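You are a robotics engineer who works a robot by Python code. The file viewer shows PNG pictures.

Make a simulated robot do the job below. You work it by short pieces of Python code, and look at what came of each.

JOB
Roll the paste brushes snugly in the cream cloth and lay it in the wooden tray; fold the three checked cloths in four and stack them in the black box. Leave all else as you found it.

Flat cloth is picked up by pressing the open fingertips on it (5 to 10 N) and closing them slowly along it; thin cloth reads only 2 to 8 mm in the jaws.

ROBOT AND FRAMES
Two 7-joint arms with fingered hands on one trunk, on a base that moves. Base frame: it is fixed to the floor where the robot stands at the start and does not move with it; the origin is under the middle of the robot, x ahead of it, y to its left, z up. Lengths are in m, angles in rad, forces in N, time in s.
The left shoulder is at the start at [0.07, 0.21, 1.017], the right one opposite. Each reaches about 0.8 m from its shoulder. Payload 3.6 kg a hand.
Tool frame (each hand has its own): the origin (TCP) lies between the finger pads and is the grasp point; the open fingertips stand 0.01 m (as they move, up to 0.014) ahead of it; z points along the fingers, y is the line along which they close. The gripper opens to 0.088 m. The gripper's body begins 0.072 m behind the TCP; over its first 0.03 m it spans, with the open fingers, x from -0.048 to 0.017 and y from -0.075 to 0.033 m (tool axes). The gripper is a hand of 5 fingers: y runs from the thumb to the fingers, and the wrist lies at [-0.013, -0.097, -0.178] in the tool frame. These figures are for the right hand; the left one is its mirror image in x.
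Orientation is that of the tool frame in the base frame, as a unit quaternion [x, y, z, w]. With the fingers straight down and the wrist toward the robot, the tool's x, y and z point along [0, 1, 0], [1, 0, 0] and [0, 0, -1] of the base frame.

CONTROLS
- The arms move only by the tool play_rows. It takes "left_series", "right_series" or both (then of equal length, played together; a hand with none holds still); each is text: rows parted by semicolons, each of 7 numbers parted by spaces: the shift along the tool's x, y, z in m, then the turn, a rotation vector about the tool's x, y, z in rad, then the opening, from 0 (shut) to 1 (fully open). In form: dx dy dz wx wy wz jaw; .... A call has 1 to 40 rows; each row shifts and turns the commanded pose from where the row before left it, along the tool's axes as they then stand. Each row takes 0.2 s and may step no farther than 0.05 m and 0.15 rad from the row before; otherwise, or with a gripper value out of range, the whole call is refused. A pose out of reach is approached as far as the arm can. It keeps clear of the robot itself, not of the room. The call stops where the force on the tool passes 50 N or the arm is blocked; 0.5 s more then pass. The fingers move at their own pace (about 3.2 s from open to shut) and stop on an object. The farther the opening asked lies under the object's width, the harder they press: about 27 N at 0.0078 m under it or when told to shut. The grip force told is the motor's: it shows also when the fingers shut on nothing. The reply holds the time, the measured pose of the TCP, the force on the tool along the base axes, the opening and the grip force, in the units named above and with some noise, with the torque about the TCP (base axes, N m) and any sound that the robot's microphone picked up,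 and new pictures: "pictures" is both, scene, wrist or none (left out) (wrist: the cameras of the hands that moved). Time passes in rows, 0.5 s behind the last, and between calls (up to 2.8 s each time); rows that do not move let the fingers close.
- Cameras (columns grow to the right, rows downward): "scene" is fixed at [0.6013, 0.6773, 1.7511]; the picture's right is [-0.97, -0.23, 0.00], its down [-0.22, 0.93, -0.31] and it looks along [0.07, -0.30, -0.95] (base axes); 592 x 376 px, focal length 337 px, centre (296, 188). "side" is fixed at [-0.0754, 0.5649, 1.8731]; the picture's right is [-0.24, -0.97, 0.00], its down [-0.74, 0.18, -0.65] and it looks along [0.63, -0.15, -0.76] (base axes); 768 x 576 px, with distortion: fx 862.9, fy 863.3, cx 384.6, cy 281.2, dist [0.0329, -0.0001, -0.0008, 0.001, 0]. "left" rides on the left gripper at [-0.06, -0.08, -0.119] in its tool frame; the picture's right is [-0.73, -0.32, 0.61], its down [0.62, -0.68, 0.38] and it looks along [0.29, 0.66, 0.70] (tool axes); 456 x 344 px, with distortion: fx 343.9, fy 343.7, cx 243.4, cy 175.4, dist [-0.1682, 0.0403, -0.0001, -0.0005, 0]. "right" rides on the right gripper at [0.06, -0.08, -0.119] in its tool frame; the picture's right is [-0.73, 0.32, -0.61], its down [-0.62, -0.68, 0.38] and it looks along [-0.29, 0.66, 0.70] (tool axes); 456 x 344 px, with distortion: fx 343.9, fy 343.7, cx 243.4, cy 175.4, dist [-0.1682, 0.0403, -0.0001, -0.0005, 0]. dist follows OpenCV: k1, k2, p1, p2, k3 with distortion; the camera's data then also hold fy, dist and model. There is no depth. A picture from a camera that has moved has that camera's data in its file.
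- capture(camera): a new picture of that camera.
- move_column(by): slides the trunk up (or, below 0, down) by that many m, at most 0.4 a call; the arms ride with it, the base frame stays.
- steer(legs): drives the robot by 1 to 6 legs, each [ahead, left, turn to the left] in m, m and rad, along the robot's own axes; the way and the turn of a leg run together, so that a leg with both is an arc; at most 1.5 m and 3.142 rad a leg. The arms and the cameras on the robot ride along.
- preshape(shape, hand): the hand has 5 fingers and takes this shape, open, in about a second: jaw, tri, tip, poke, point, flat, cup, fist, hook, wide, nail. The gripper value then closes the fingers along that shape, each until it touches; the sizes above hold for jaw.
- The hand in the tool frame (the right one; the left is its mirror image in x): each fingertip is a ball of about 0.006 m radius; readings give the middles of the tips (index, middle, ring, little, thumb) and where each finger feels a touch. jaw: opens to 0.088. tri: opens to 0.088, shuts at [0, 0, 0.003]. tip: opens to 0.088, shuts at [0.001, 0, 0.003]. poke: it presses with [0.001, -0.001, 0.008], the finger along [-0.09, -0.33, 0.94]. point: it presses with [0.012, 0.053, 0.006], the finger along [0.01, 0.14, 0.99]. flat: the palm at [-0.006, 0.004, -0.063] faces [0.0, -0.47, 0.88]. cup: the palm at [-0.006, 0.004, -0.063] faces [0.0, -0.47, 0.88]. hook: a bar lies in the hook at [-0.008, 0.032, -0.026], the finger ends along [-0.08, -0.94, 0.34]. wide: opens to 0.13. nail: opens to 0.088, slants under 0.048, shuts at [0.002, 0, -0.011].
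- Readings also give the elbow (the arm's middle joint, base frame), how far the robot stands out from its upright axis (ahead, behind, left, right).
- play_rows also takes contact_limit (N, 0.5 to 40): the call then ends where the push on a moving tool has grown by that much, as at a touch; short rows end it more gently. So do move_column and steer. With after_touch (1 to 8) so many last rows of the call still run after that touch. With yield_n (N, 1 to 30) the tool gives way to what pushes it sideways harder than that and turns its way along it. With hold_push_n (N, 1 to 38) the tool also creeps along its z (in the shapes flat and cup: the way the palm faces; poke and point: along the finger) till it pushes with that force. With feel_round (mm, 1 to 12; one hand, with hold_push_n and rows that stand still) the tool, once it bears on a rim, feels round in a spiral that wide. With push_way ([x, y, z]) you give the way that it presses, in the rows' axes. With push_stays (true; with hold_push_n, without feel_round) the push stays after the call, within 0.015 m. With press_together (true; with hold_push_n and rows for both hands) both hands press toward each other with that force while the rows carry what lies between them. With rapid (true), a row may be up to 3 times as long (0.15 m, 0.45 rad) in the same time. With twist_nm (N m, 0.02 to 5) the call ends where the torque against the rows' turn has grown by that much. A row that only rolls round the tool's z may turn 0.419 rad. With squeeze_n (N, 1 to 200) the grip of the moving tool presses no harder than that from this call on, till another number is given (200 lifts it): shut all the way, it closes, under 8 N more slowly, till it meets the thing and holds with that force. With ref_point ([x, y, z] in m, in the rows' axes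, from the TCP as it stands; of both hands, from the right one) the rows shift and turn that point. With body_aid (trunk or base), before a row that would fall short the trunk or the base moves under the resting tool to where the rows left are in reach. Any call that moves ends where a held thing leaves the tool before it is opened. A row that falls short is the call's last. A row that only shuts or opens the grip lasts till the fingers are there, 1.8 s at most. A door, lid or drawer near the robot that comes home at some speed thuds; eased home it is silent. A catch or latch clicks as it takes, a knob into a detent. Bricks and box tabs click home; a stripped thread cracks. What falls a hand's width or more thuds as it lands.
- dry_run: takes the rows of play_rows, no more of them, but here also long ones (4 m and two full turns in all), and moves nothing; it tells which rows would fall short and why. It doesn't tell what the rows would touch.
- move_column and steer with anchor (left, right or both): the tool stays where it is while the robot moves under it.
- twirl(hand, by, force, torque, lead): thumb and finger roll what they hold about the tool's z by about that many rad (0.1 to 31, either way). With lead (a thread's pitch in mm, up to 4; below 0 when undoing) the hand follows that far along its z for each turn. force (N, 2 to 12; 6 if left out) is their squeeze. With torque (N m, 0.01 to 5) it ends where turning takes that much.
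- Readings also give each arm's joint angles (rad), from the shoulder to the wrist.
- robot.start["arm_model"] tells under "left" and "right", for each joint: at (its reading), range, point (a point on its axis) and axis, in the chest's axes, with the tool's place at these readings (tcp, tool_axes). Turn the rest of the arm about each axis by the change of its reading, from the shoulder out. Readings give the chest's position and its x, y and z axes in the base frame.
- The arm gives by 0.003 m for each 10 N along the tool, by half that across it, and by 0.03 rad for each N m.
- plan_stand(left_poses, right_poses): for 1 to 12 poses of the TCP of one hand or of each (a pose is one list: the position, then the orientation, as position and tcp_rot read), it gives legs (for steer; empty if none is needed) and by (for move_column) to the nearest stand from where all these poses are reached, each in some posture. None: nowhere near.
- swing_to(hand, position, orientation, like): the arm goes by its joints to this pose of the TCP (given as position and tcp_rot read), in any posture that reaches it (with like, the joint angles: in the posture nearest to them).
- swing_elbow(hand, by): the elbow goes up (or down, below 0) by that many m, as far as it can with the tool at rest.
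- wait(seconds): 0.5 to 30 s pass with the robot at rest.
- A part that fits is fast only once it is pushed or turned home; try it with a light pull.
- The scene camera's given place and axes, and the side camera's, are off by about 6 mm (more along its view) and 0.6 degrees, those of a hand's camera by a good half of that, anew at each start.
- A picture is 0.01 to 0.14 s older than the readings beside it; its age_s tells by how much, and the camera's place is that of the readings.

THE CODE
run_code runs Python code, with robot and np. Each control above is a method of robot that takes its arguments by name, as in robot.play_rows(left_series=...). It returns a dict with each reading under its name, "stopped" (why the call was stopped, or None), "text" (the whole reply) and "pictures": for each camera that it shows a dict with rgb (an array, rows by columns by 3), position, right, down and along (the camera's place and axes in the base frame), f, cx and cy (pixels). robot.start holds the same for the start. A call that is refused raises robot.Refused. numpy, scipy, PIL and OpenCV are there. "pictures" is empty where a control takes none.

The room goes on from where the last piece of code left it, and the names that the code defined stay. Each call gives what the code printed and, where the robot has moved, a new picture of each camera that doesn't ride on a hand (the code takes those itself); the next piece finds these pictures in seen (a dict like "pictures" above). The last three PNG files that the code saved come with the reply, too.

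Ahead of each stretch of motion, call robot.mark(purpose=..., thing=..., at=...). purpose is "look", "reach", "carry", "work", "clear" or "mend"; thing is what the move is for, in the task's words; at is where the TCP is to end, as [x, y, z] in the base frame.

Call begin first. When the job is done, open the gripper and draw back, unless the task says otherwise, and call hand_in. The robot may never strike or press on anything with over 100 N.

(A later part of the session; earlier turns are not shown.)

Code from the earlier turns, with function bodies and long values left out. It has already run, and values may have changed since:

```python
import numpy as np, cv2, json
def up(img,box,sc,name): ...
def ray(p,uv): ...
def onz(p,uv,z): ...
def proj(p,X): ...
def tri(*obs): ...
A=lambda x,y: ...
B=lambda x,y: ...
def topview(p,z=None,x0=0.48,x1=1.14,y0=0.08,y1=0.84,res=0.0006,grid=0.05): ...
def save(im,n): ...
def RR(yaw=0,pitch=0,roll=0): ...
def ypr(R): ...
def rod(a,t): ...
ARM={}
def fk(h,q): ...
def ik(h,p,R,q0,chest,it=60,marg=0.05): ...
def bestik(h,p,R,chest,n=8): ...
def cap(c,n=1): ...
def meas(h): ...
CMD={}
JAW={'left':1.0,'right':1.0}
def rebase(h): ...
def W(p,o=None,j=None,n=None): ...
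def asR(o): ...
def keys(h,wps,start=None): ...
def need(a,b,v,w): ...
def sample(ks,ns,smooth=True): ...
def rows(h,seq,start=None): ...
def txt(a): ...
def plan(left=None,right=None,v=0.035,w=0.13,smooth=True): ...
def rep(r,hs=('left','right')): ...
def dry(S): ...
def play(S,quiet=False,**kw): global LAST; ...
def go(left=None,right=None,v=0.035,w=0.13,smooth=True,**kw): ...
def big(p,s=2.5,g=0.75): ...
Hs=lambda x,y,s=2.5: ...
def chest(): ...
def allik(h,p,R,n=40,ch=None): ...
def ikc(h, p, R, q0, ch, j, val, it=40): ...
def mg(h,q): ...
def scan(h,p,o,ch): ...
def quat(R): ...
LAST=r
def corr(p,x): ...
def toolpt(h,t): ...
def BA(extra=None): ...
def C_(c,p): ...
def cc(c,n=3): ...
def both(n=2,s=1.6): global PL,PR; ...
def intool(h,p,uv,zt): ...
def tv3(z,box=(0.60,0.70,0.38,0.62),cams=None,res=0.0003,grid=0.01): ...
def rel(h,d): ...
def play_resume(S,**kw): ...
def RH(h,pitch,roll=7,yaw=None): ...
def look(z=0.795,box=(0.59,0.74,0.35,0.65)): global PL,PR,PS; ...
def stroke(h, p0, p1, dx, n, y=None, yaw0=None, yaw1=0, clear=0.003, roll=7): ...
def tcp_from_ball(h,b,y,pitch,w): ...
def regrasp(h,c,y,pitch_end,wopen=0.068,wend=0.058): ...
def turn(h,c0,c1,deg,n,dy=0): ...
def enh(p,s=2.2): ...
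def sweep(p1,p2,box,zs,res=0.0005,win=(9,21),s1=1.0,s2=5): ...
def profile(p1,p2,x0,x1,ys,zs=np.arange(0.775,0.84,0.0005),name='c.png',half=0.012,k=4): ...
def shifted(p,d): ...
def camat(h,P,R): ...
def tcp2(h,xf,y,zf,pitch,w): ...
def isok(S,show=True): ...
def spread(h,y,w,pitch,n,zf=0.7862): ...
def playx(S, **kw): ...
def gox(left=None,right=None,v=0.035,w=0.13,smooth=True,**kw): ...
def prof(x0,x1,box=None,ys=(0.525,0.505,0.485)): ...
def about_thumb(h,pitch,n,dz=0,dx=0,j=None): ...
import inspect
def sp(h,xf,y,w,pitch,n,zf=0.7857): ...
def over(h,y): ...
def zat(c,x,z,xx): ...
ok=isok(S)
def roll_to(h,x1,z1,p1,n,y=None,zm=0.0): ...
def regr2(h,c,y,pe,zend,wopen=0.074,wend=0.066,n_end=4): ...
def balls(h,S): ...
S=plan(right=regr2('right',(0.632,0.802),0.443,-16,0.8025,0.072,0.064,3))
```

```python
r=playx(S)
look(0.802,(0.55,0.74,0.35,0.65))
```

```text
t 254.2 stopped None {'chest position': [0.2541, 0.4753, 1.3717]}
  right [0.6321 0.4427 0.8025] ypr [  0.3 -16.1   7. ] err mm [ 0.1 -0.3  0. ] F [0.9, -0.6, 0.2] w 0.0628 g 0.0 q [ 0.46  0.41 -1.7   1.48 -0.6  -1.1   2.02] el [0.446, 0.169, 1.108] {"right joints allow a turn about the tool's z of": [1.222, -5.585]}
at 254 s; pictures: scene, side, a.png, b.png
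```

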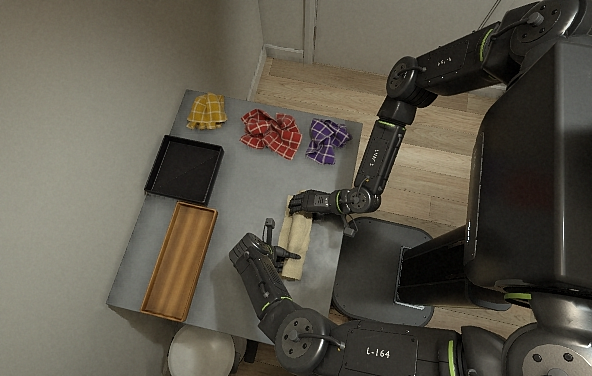

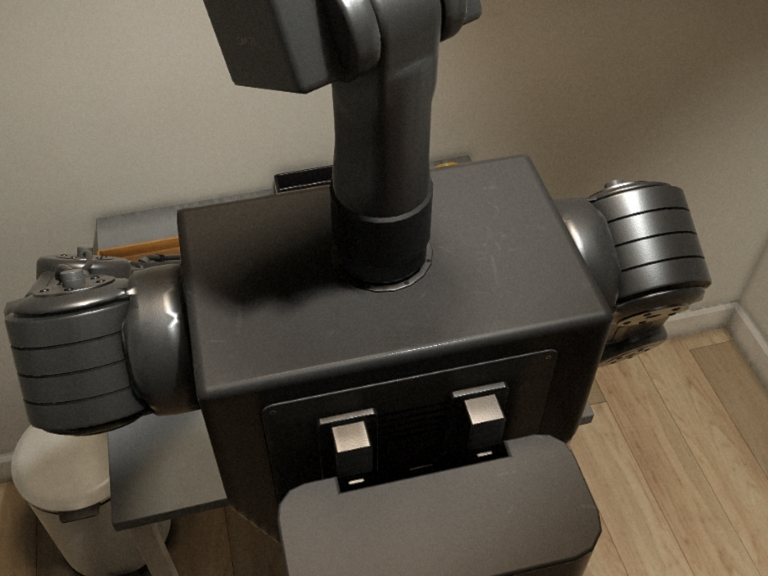

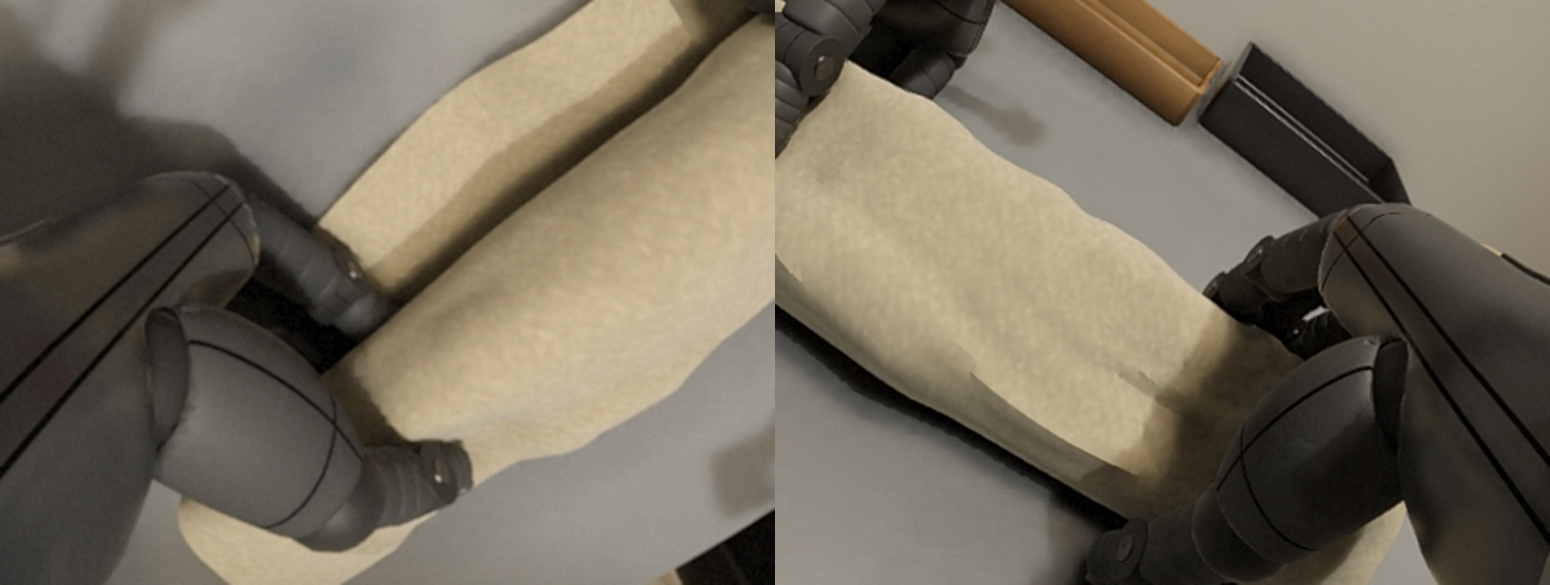

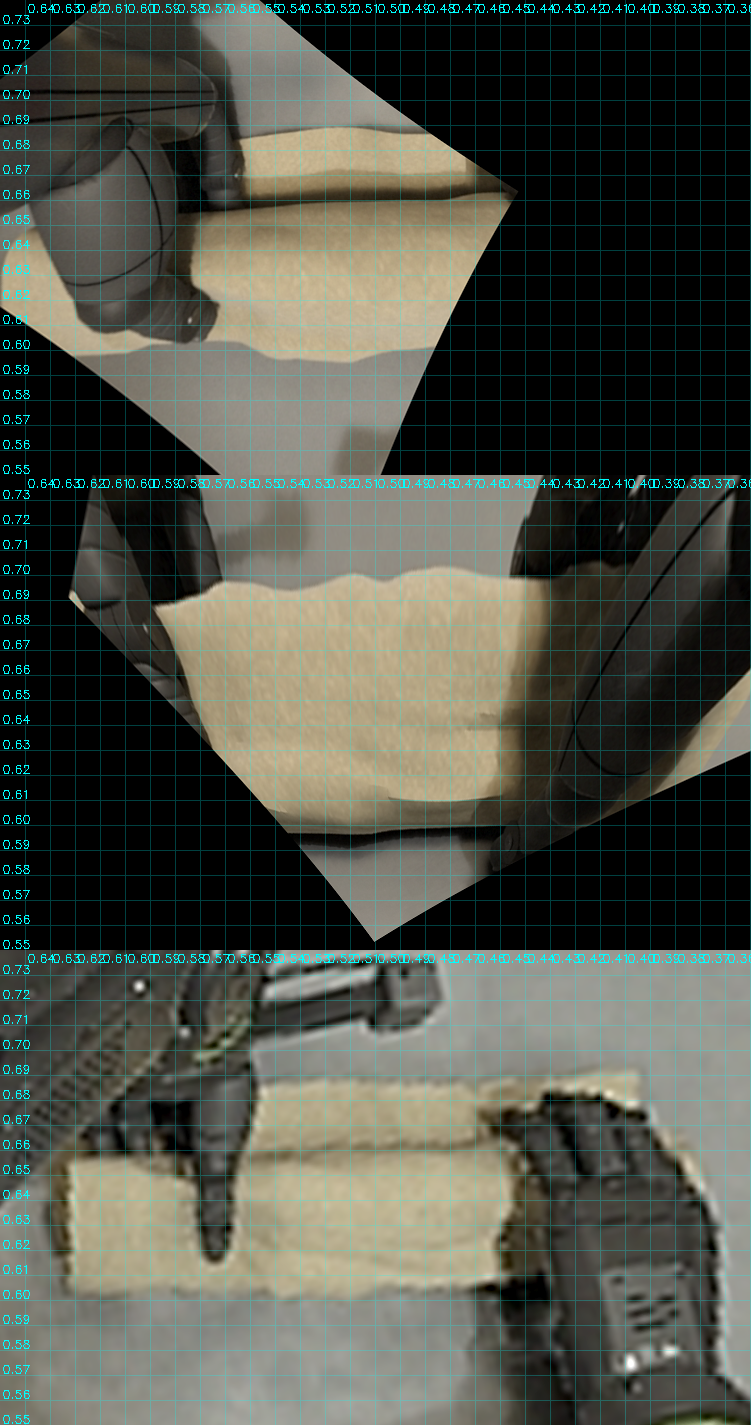

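```python
S=plan(right=[W((0.635,0.443,0.8015),RH('right',-16,7,0),0.1,2),W(None,None,0.1,6)],smooth=False)
S['right']=[(p,R,0.1) for p,R,j in S['right']]
r=playx(S,squeeze_n=8)
look(0.802,(0.55,0.74,0.35,0.65));rep(r,['left']);print(r['right_fingertips'])
```

```text
t 256.6 stopped None {'chest position': [0.2538, 0.4753, 1.3717]}
  right [0.6356 0.4427 0.8025] ypr [  0.3 -16.5   7. ] err mm [ 0.6 -0.3  1. ] F [1.7, -1.6, 3.0] w 0.0124 g 8.0 q [ 0.46  0.4  -1.7   1.47 -0.6  -1.09  2.02] el [0.447, 0.17, 1.108] {'right_mean force': [1.29, -1.35, 1.44], 'right_touch': [[0.0058, 0.0118, -0.0039], [-0.0132, 0.005, 0.0093], None, None, [0.0, -0.0179, -0.0152]], "right joints allow a turn about the tool's z of": [1.222, -5.76]}
t 256.6 stopped None {'chest position': [0.2538, 0.4753, 1.3717]}
  left [0.632  0.5678 0.8034] ypr [-0.1 57.8 -6.9] err mm [ 0.   0.8 -0.1] F [-2.9, -0.5, 2.0] w 0.0126 g 7.9 q [ 0.89  0.26 -1.8   0.85  1.62 -1.08  0.67] el [0.555, 0.735, 1.1761] {'left_mean force': [-2.94, -0.78, 2.06], 'left_touch': [[-0.0047, 0.0118, -0.0069], [0.0095, 0.0043, 0.0039], None, None, [-0.0001, -0.0102, 0.0006]]}
[[0.0051, 0.0112, 0.0052], [-0.0082, 0.0067, 0.0025], [-0.023, 0.0068, 0.0003], [-0.0356, 0.0046, -0.0096], [-0.0004, -0.0156, 0.0025]]
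at 258 s; pictures: scene, side, a.png, b.png
```

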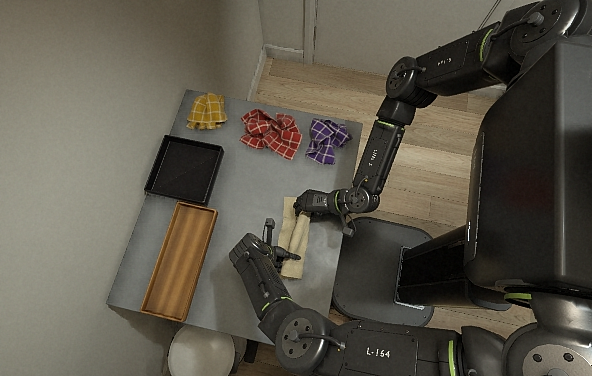

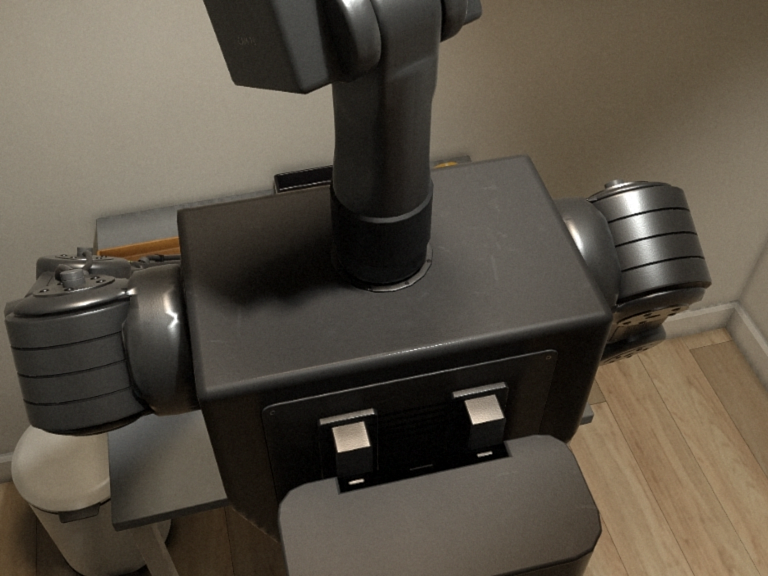

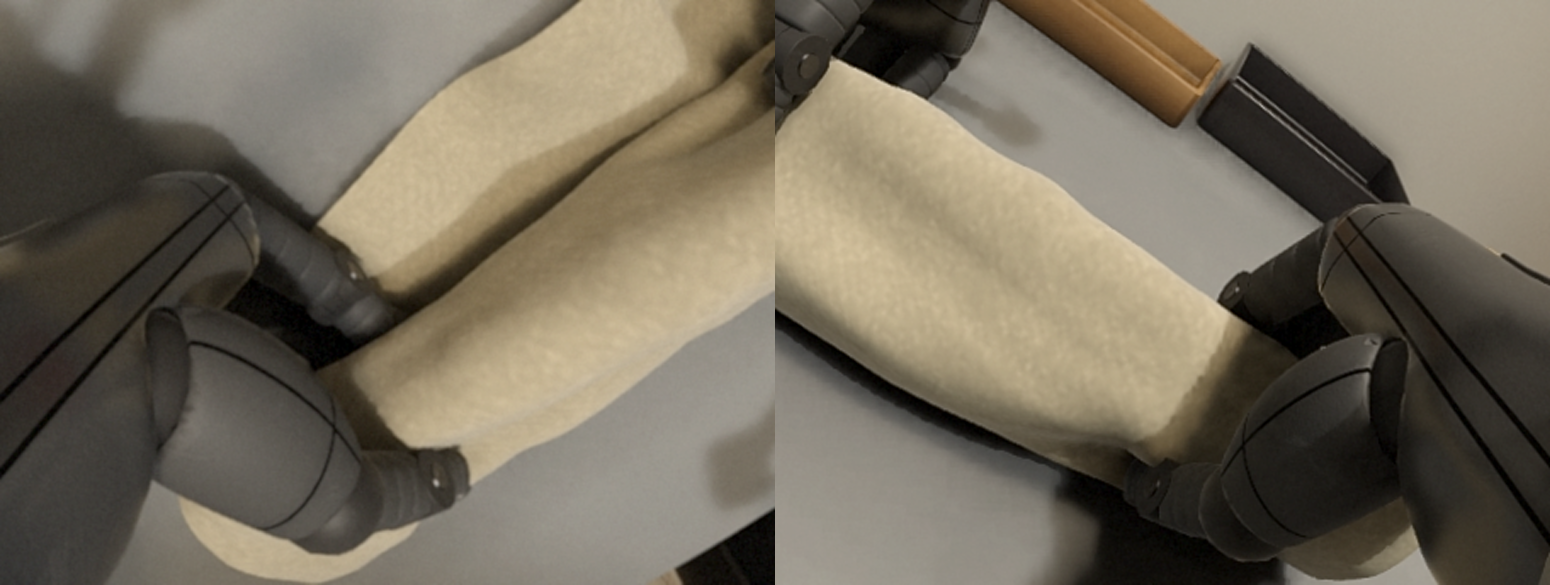

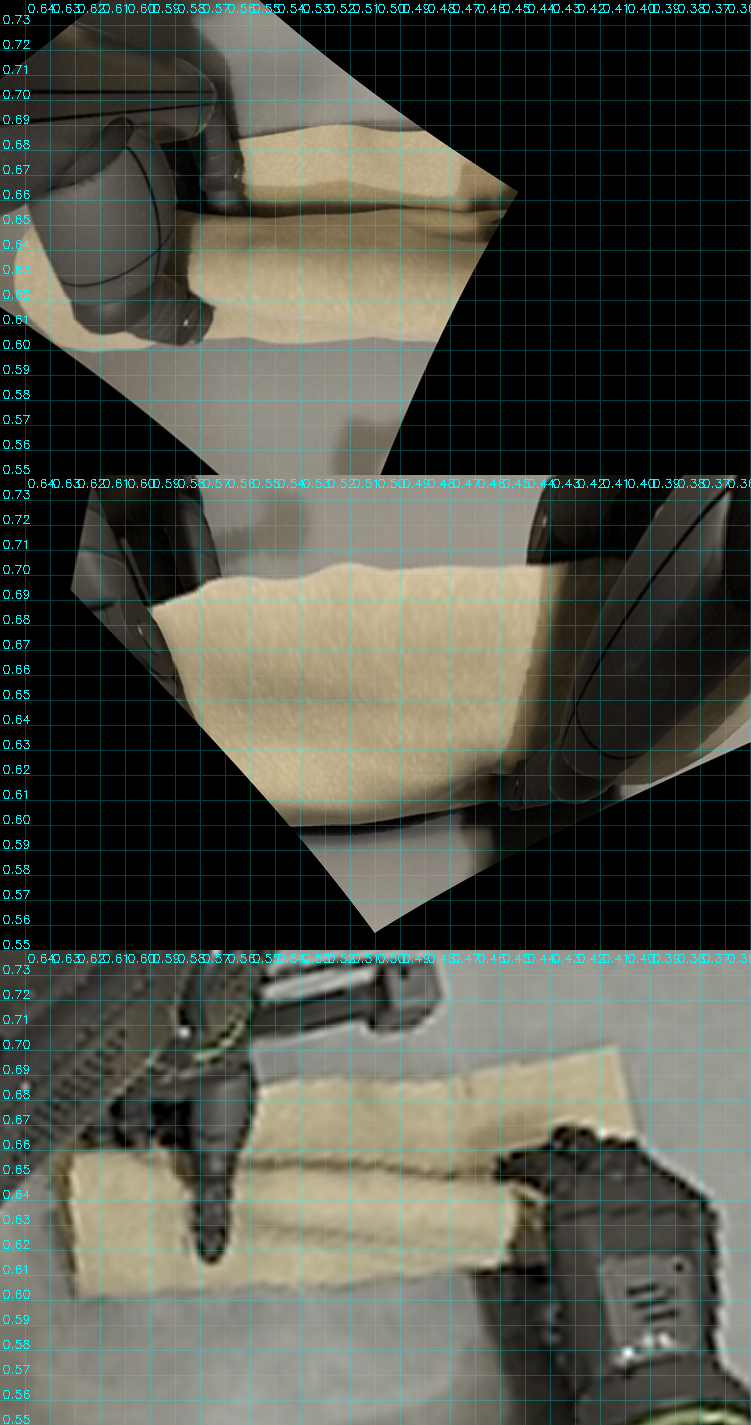

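```python
robot.mark(purpose='work',thing='cream cloth roll',at=[0.63,0.567,0.802])
S=plan(left=regr2('left',(0.630,0.802),0.567,-14,0.8015,0.072,0.064,3))
if isok(S):
    r=playx(S)
    look(0.802,(0.55,0.74,0.35,0.65));rep(r,['right'])
```

```text
t 262.6 stopped None {'chest position': [0.253, 0.4757, 1.3716]}
  left [0.63   0.5674 0.8018] ypr [ -0.1 -14.2  -7. ] err mm [0.  0.4 0.3] F [1.5, -0.2, -0.5] w 0.0664 g 0.0 q [ 0.63  0.55 -1.93  1.57 -0.53 -1.11  2.19] el [0.477, 0.82, 1.142] {"left joints allow a turn about the tool's z of": [1.92, -1.396]}
t 262.6 stopped None {'chest position': [0.253, 0.4757, 1.3716]}
  right [0.6352 0.4432 0.8022] ypr [  0.3 -16.3   6.8] err mm [0.2 0.2 0.7] F [0.4, -0.7, 2.7] w 0.0124 g 8.5 q [ 0.47  0.4  -1.7   1.47 -0.6  -1.09  2.02] el [0.448, 0.17, 1.108] {'right_touch': [[0.0069, 0.0097, -0.0043], [-0.0128, 0.0054, 0.0087], None, None, [0.0002, -0.0174, -0.0172]]}
at 264 s; pictures: scene, side, a.png, b.png
```

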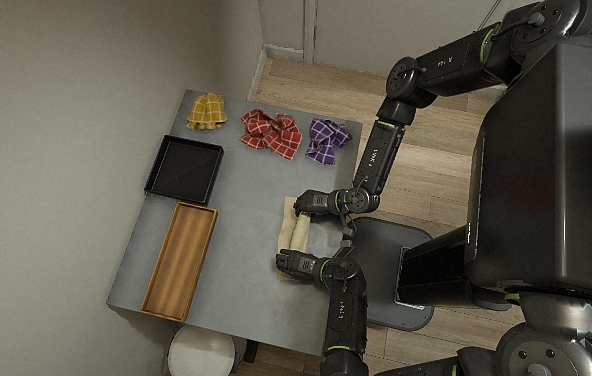

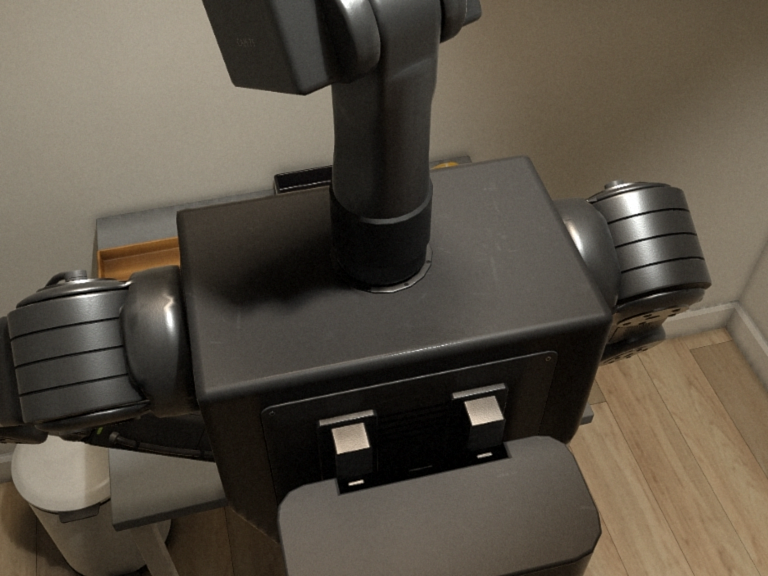

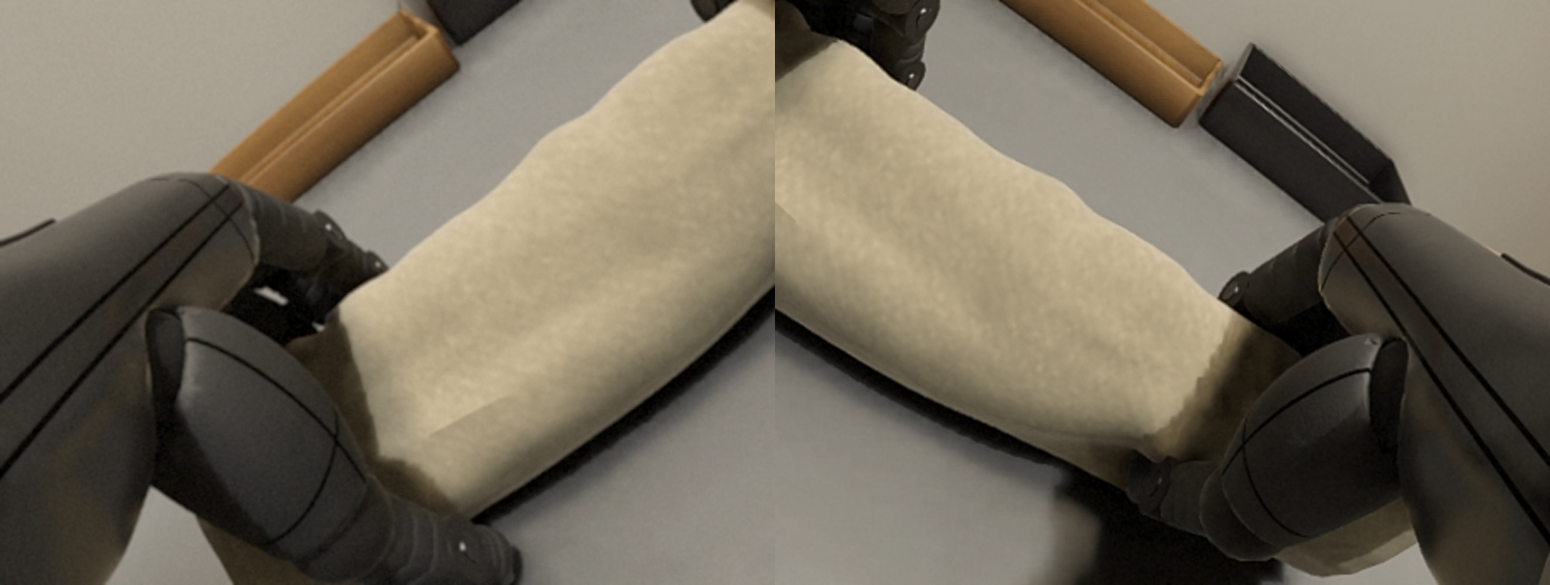

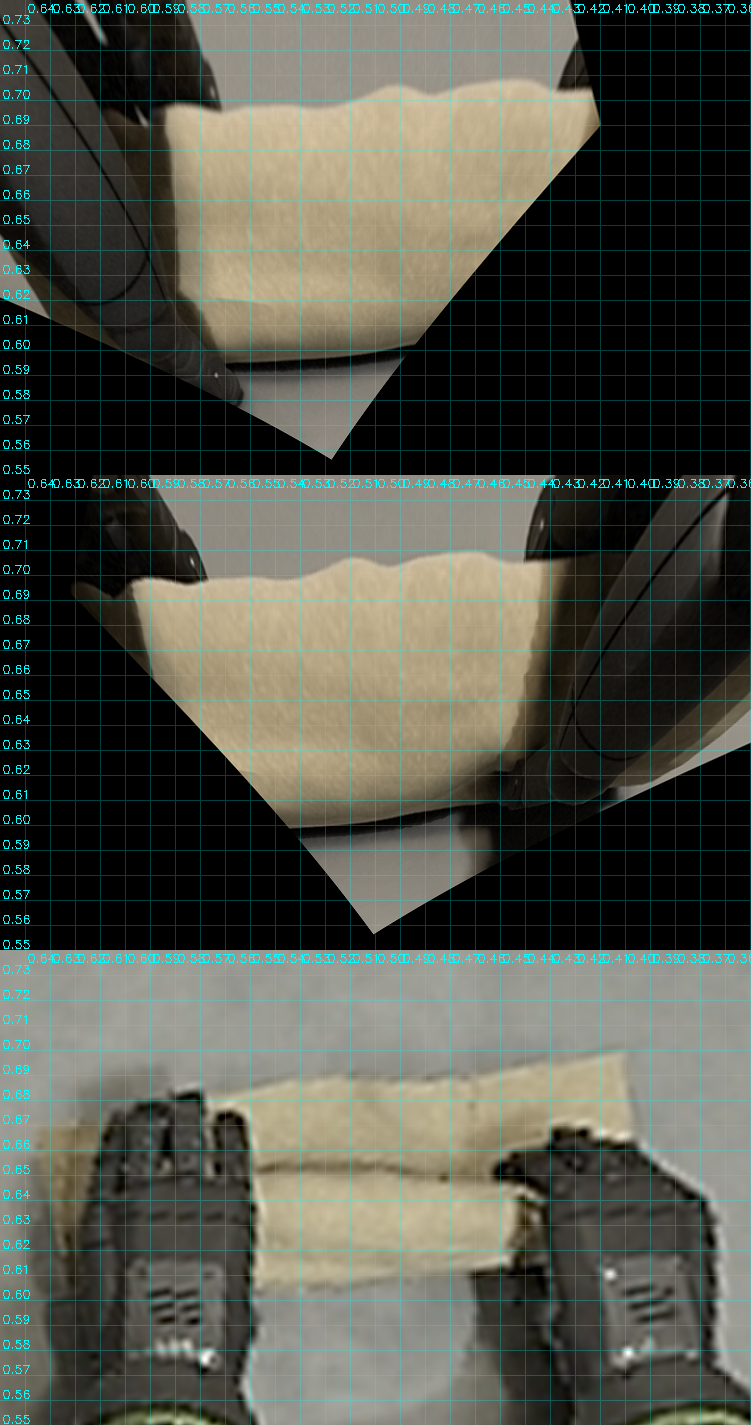

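```python
S=plan(left=[W((0.633,0.567,0.8015),RH('left',-16,7,0),0.1,2),W(None,None,0.1,7)],smooth=False)
S['left']=[(p,R,0.1) for p,R,j in S['left']]
r=playx(S,squeeze_n=8)
look(0.802,(0.55,0.74,0.35,0.65));rep(r,['right']);print(r['left_fingertips'])
```

```text
t 269.0 stopped None {'chest position': [0.2531, 0.4757, 1.3716]}
  left [0.6329 0.567  0.8016] ypr [ -0.2 -16.   -6.9] err mm [-0.1  0.   0.1] F [1.4, 0.4, -0.8] w 0.0128 g 8.1 q [ 0.62  0.54 -1.93  1.55 -0.56 -1.12  2.21] el [0.476, 0.818, 1.14] {'left_mean force': [1.45, 0.31, -0.85], 'left_touch': [[-0.0066, 0.0086, -0.006], None, None, None, [-0.0003, -0.0185, -0.0173]], "left joints allow a turn about the tool's z of": [1.92, -1.571]}
t 269.0 stopped None {'chest position': [0.2531, 0.4757, 1.3716]}
  right [0.6353 0.4431 0.8022] ypr [  0.3 -16.1   7. ] err mm [0.3 0.1 0.7] F [1.1, -1.1, 2.6] w 0.012 g 8.6 q [ 0.47  0.4  -1.7   1.47 -0.6  -1.09  2.02] el [0.448, 0.17, 1.108] {'right_mean force': [0.85, -1.03, 2.51], 'right_touch': [[0.006, 0.009, -0.0068], [-0.013, 0.0032, 0.0087], None, None, [0.0003, -0.0181, -0.018]]}
[[-0.0052, 0.0097, 0.003], [0.0098, 0.0078, 0.0028], [0.0228, 0.0077, 0.0012], [0.0352, 0.005, -0.0101], [0.0006, -0.0161, 0.0023]]
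at 269 s; pictures: scene, side, a.png, b.png
```

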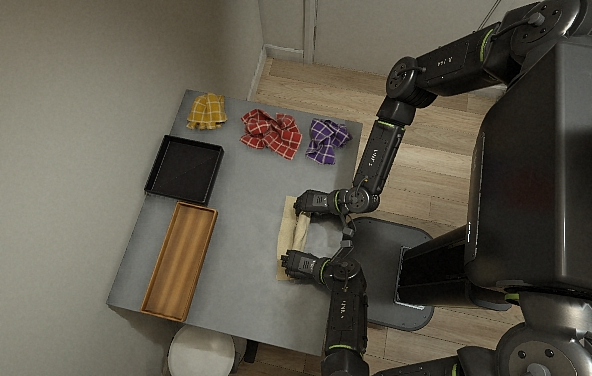

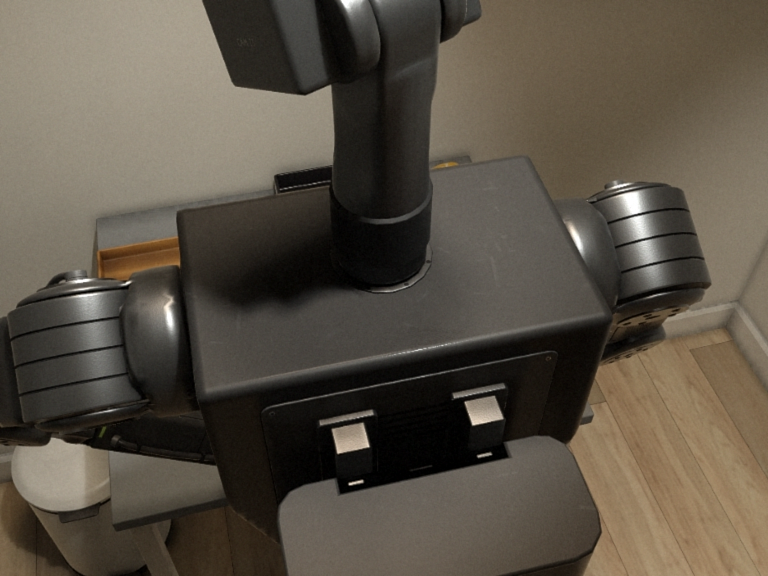

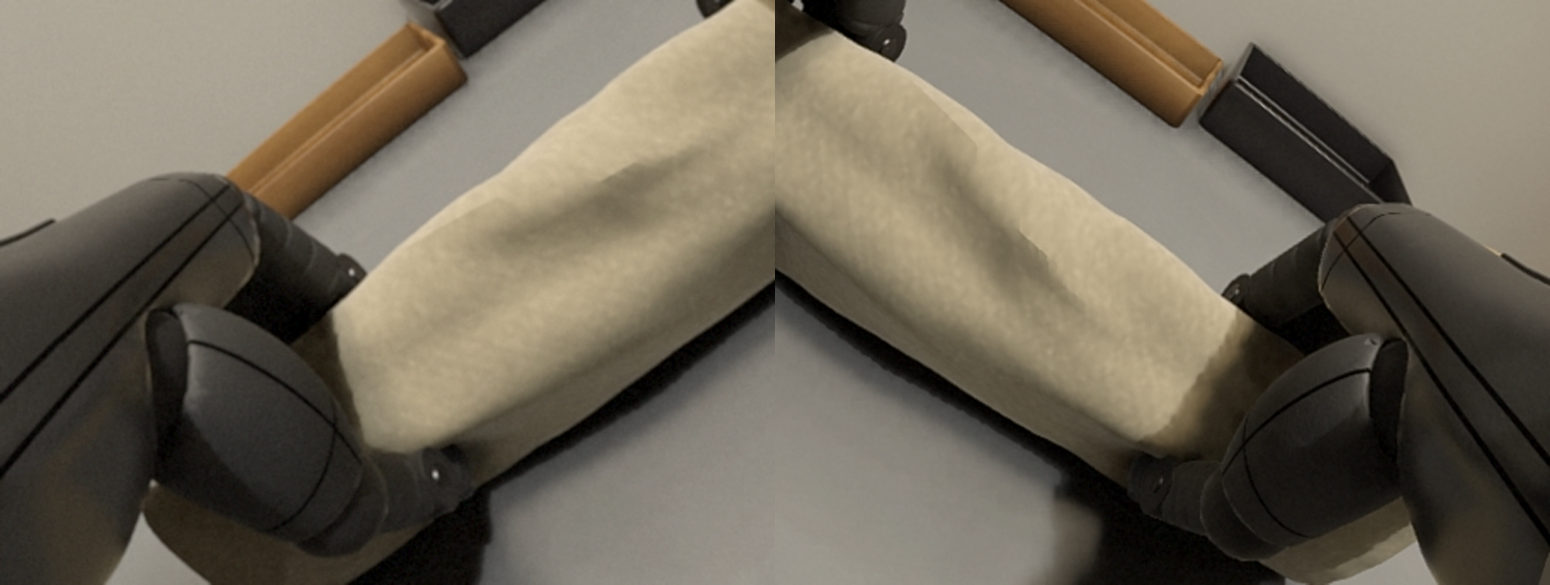

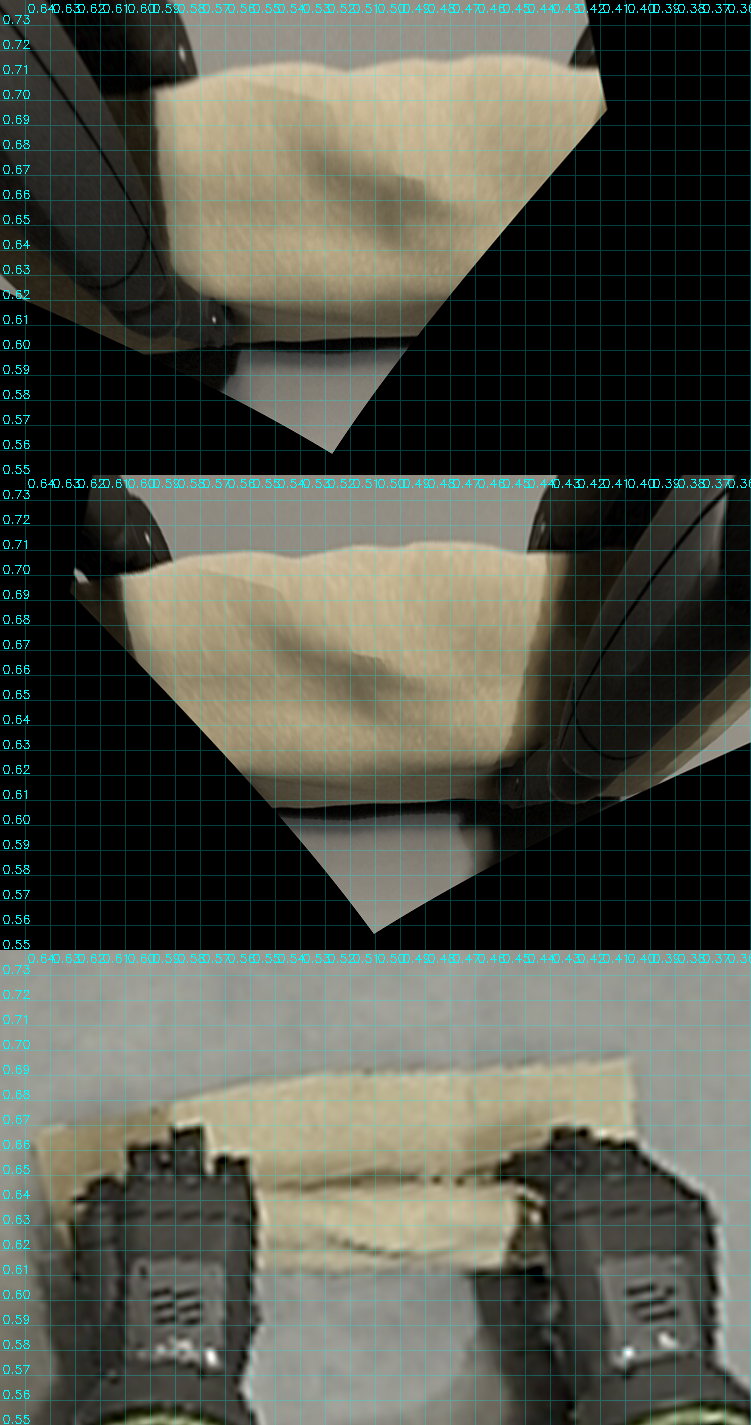

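```python
robot.mark(purpose='work',thing='cream cloth roll',at=[0.64,0.567,0.803])
for h in ('left','right'):JAW[h]=0.1
S=plan(roll_to('left',0.638,0.8035,56,12,zm=0.0015),roll_to('right',0.640,0.8035,59,12,zm=0.0015))
if isok(S):
    r=play(S)
    look(0.805,(0.55,0.74,0.35,0.65))
```

```text
t 272.2 stopped None {'chest position': [0.255, 0.4758, 1.3711]}
  left [0.6373 0.5673 0.8036] ypr [-0.8 55.9 -7.8] err mm [-0.7  0.3  0.1] F [-2.8, -0.8, -0.4] w 0.0126 g 8.0 q [ 0.94  0.26 -1.89  0.88  1.68 -1.01  0.69] el [0.561, 0.738, 1.184] {'left_touch': [[-0.0061, 0.0097, -0.006], None, None, None, [-0.0012, -0.0183, -0.0177]], "left joints allow a turn about the tool's z of": [0.698, -0.698]}
  right [0.6413 0.443  0.8037] ypr [ 0.3 58.8  7.2] err mm [1.3 0.  0.2] F [1.0, 3.7, -1.8] w 0.0113 g 8.4 q [ 0.79  0.02 -1.47  0.55  1.36 -1.23  0.59] el [0.54, 0.288, 1.157] {'right_touch': [[0.0048, 0.0094, -0.0053], None, None, None, [-0.0001, -0.0167, -0.018]], "right joints allow a turn about the tool's z of": [0.175, -0.524]}
at 273 s; pictures: scene, side, a.png, b.png
```

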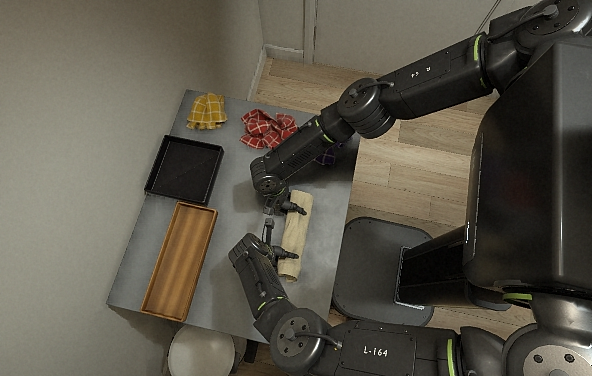

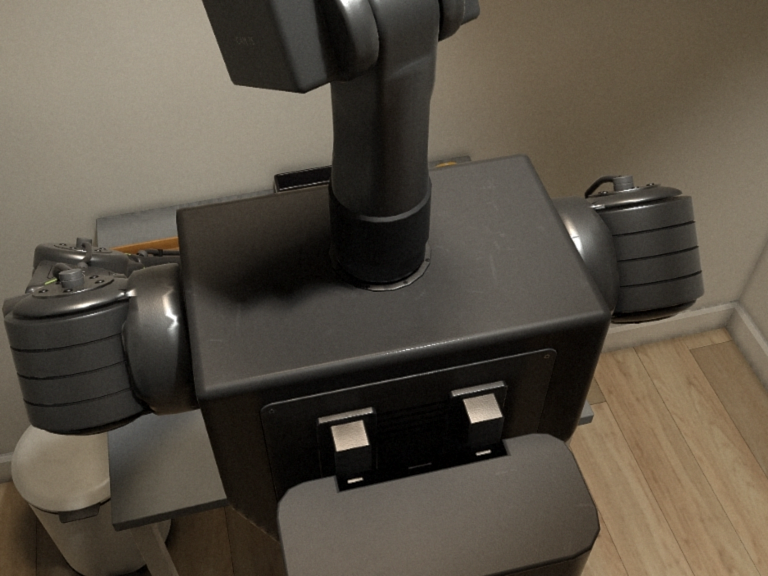

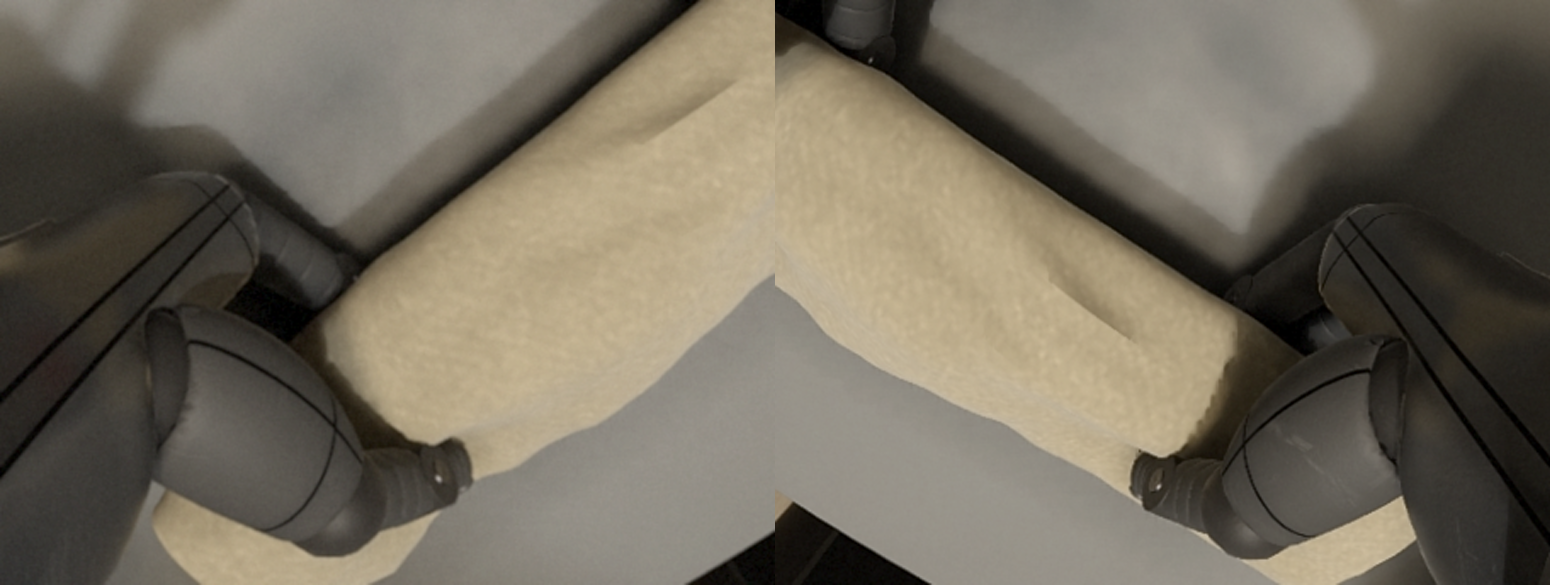

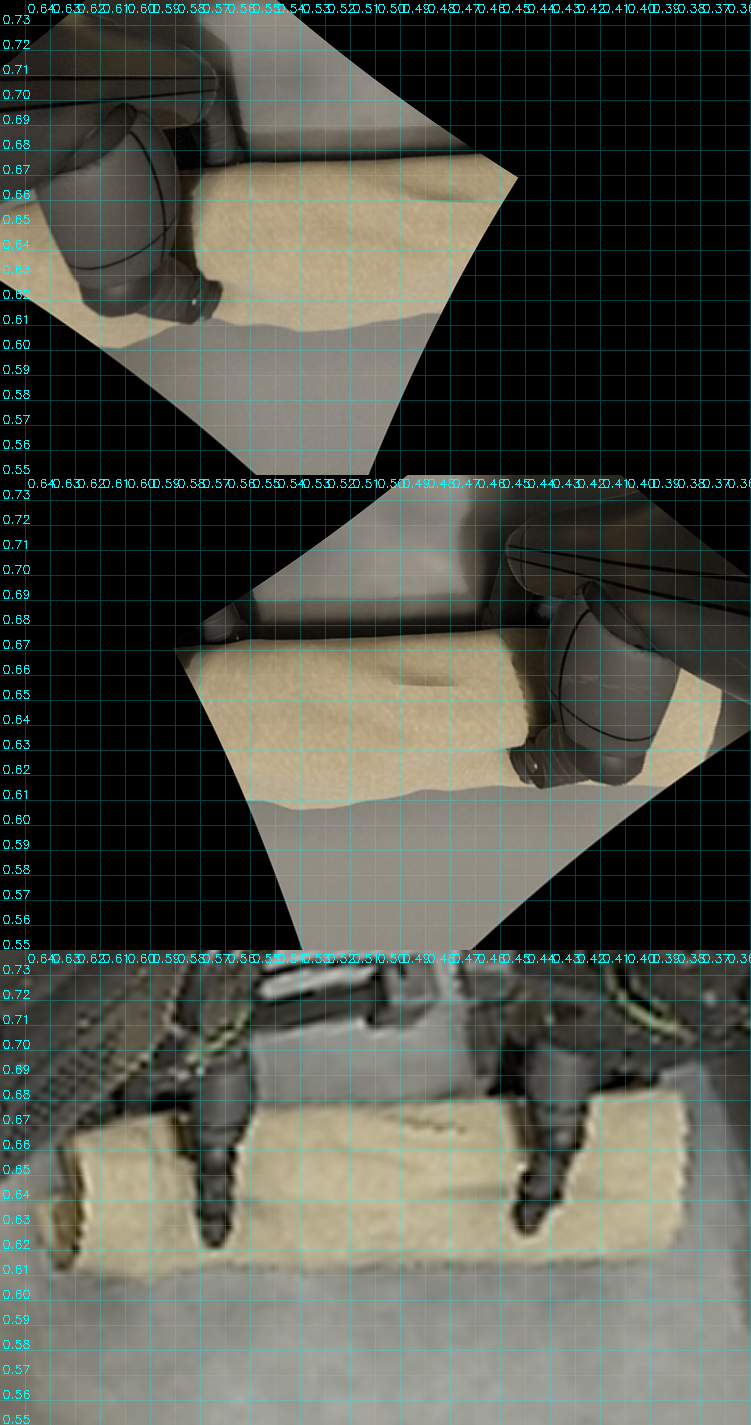

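```python
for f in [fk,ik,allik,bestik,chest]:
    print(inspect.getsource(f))
print(LAST['text'])
for pit in (-5,-20):
    Lp=[list(p)+list(quat(RH('left',pit,7,0))) for p in ([0.97,0.70,0.85],[0.93,0.70,0.80])]
    Rp=[list(p)+list(quat(RH('right',pit,7,0))) for p in ([0.97,0.575,0.85],[0.93,0.575,0.80])]
    print(pit,robot.plan_stand(left_poses=Lp,right_poses=Rp)['text'])
```

```text
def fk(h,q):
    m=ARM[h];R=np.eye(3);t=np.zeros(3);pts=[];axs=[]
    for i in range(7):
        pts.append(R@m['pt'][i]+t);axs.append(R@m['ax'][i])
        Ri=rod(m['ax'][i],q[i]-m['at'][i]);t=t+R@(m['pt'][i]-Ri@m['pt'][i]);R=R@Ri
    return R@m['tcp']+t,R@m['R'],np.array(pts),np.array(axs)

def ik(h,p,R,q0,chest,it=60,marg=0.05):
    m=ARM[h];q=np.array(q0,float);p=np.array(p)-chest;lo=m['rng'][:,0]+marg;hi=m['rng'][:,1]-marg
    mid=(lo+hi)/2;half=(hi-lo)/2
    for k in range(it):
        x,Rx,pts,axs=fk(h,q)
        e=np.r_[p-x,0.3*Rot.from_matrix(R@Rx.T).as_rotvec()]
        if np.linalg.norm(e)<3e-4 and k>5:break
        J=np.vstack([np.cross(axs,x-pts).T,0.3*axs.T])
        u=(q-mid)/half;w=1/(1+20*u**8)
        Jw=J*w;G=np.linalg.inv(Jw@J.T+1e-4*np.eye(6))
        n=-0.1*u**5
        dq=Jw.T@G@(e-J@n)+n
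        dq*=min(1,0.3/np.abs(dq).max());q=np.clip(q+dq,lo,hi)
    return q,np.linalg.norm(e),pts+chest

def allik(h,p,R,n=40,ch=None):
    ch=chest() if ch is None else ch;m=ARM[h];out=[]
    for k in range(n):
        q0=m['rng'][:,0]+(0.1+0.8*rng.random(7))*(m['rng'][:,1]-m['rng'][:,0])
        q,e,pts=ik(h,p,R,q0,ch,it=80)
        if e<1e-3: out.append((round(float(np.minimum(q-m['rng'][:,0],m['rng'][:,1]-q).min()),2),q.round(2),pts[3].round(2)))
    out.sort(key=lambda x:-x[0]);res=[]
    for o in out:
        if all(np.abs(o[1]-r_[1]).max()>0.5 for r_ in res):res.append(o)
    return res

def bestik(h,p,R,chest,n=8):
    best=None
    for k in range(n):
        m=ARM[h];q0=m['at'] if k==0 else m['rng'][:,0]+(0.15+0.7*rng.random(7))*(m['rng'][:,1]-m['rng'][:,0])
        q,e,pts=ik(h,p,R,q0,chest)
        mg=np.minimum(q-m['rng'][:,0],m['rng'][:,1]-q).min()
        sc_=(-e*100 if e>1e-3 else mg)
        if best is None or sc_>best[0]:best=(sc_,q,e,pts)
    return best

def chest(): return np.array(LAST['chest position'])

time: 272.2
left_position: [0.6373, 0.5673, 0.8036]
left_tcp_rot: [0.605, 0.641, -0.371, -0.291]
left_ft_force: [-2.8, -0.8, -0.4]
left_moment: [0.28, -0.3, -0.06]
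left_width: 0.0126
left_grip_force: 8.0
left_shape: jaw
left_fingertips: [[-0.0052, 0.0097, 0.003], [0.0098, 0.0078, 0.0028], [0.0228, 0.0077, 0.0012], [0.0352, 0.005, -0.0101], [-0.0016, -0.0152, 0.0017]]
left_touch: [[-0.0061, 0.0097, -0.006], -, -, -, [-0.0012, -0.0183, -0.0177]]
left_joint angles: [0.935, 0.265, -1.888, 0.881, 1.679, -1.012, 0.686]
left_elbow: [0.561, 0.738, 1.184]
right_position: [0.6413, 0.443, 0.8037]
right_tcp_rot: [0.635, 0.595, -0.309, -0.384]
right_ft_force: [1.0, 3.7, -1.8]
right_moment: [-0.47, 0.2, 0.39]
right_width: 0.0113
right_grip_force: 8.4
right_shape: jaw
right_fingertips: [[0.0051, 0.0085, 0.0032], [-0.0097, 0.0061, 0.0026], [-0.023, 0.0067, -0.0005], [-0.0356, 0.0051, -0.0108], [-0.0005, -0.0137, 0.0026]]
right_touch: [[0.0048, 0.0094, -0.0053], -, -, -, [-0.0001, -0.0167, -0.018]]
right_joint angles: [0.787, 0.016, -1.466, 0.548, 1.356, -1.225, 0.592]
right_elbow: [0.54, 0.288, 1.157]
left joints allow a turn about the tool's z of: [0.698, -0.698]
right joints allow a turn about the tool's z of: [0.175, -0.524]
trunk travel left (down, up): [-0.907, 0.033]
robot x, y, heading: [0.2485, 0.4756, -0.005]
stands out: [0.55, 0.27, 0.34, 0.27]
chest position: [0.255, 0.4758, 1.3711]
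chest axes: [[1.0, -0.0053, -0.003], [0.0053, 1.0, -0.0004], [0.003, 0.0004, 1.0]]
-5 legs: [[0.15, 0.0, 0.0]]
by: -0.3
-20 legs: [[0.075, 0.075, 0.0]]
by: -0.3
at 277 s; pictures: scene, side
```

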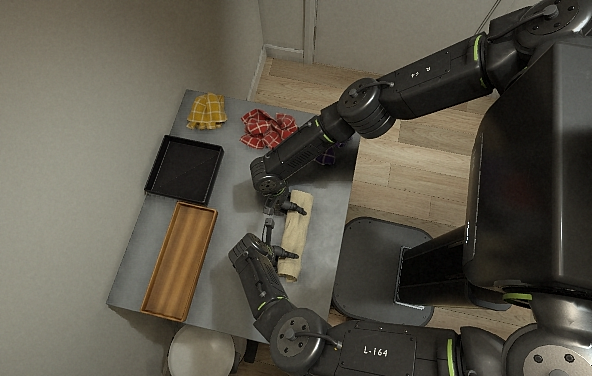

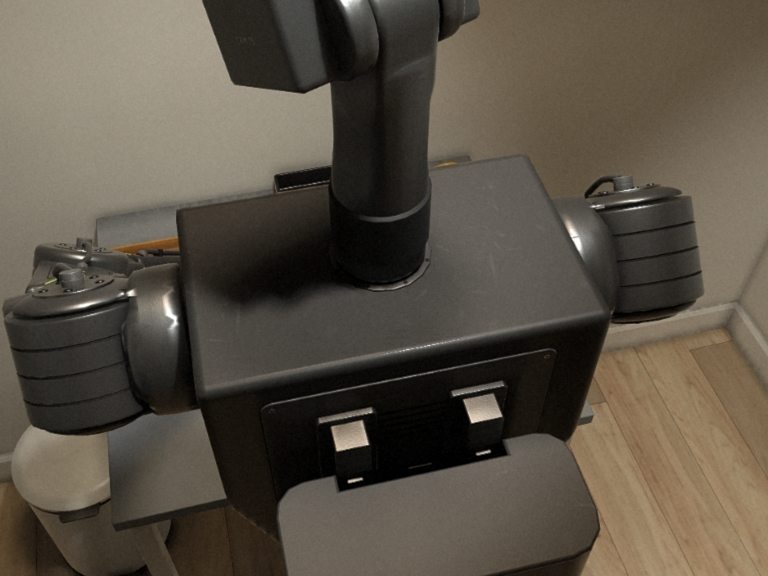

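```python
for h in ARM:print(h,ARM[h]['rng'].round(2).tolist(),ARM[h]['pt'].round(3).tolist())
q0={h:np.array([0.55,0.5,-1.8,1.5,-0.3,-1.0,2.0]) for h in ARM}
def reach(h,p,R,ch):
    q,e,pts=ik(h,p,R,q0[h],np.array(ch),it=80);m=ARM[h]
    return ('%.2f/q4=%.1f'%(np.minimum(q-m['rng'][:,0],m['rng'][:,1]-q).min(),q[3])) if e<1e-3 else 'X%.0f'%(e*1000)
tests=[('left',(0.97,0.64,0.85),(0,-15,-7)),('left',(0.93,0.64,0.80),(0,-10,-7)),('right',(0.97,0.575,0.85),(0,-15,7)),('right',(1.0,0.39,0.83),(0,-10,0)),('right',(1.0,0.39,0.80),(0,-25,0)),('left',(1.0,0.43,0.80),(0,-25,0)),('right',(0.96,0.19,0.79),(0,-3,0)),('right',(0.57,0.38,0.79),(0,-3,0)),('left',(0.57,0.62,0.79),(0,-3,0)),('left',(0.82,0.62,0.79),(0,-3,0)),('left',(0.70,0.62,1.10),(0,-30,0))]
for bx in (0.255,0.30):
  for cz in (1.37,1.27,1.20,1.12):
    print(bx,cz,[reach(h,p,RR(*o),(bx,0.4757,cz)) for h,p,o in tests])
```

```text
left [[-1.15, 2.97], [-0.4, 2.57], [-2.57, 2.57], [0.03, 2.51], [-2.86, 2.86], [-1.41, 1.41], [-3.0, 3.0]] [[0.068, 0.141, 0.0], [0.068, 0.209, 0.001], [0.032, 0.286, 0.035], [-0.028, 0.475, 0.122], [0.069, 0.484, 0.13], [0.264, 0.447, 0.121], [0.297, 0.447, 0.077]]
right [[-1.15, 2.97], [-0.4, 2.57], [-2.57, 2.57], [0.03, 2.51], [-2.86, 2.86], [-1.41, 1.41], [-3.0, 3.0]] [[0.068, -0.144, 0.0], [0.068, -0.212, 0.0], [0.141, -0.238, 0.049], [0.325, -0.274, 0.158], [0.358, -0.186, 0.133], [0.373, -0.005, 0.054], [0.407, -0.005, 0.01]]
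0.255 1.37 ['X34', 'X35', 'X90', 'X84', 'X94', 'X131', 'X74', '0.26/q4=1.7', '0.34/q4=1.7', '0.72/q4=0.9', '0.10/q4=2.4']
0.255 1.27 ['0.71/q4=0.7', '0.73/q4=0.8', 'X42', 'X28', 'X32', 'X67', 'X19', '0.27/q4=2.1', '0.23/q4=2.1', '0.62/q4=1.4', 'X52']
0.255 1.2 ['0.79/q4=1.0', '0.78/q4=1.1', 'X14', 'X1', '0.42/q4=0.5', 'X34', '0.58/q4=0.6', '0.20/q4=2.3', '0.15/q4=2.4', '0.48/q4=1.6', 'X80']
0.255 1.12 ['0.80/q4=1.2', '0.76/q4=1.3', '0.18/q4=0.5', '0.57/q4=0.8', '0.64/q4=0.9', 'X3', '0.73/q4=0.9', 'X33', 'X41', '0.36/q4=1.8', 'X48']
0.3 1.37 ['0.39/q4=0.4', 'X2', 'X65', 'X45', 'X63', 'X101', 'X62', '0.28/q4=1.7', '0.29/q4=1.8', '0.74/q4=1.1', 'X37']
0.3 1.27 ['0.82/q4=1.1', '0.80/q4=1.1', 'X6', '0.49/q4=0.6', '0.42/q4=0.5', 'X34', '0.60/q4=0.7', '0.28/q4=2.1', '0.26/q4=2.2', '0.51/q4=1.6', 'X147']
0.3 1.2 ['0.80/q4=1.3', '0.79/q4=1.4', '0.27/q4=0.8', '0.65/q4=0.9', '0.66/q4=1.0', '0.19/q4=0.4', '0.68/q4=1.0', '0.13/q4=2.4', '0.08/q4=2.4', '0.38/q4=1.8', 'X159']
0.3 1.12 ['0.68/q4=1.5', '0.66/q4=1.6', '0.36/q4=1.0', '0.53/q4=1.1', '0.56/q4=1.2', '0.39/q4=0.9', '0.74/q4=1.3', 'X80', 'X125', '0.27/q4=2.0', 'X123']
at 277 s; pictures: none, as the robot has not moved
```

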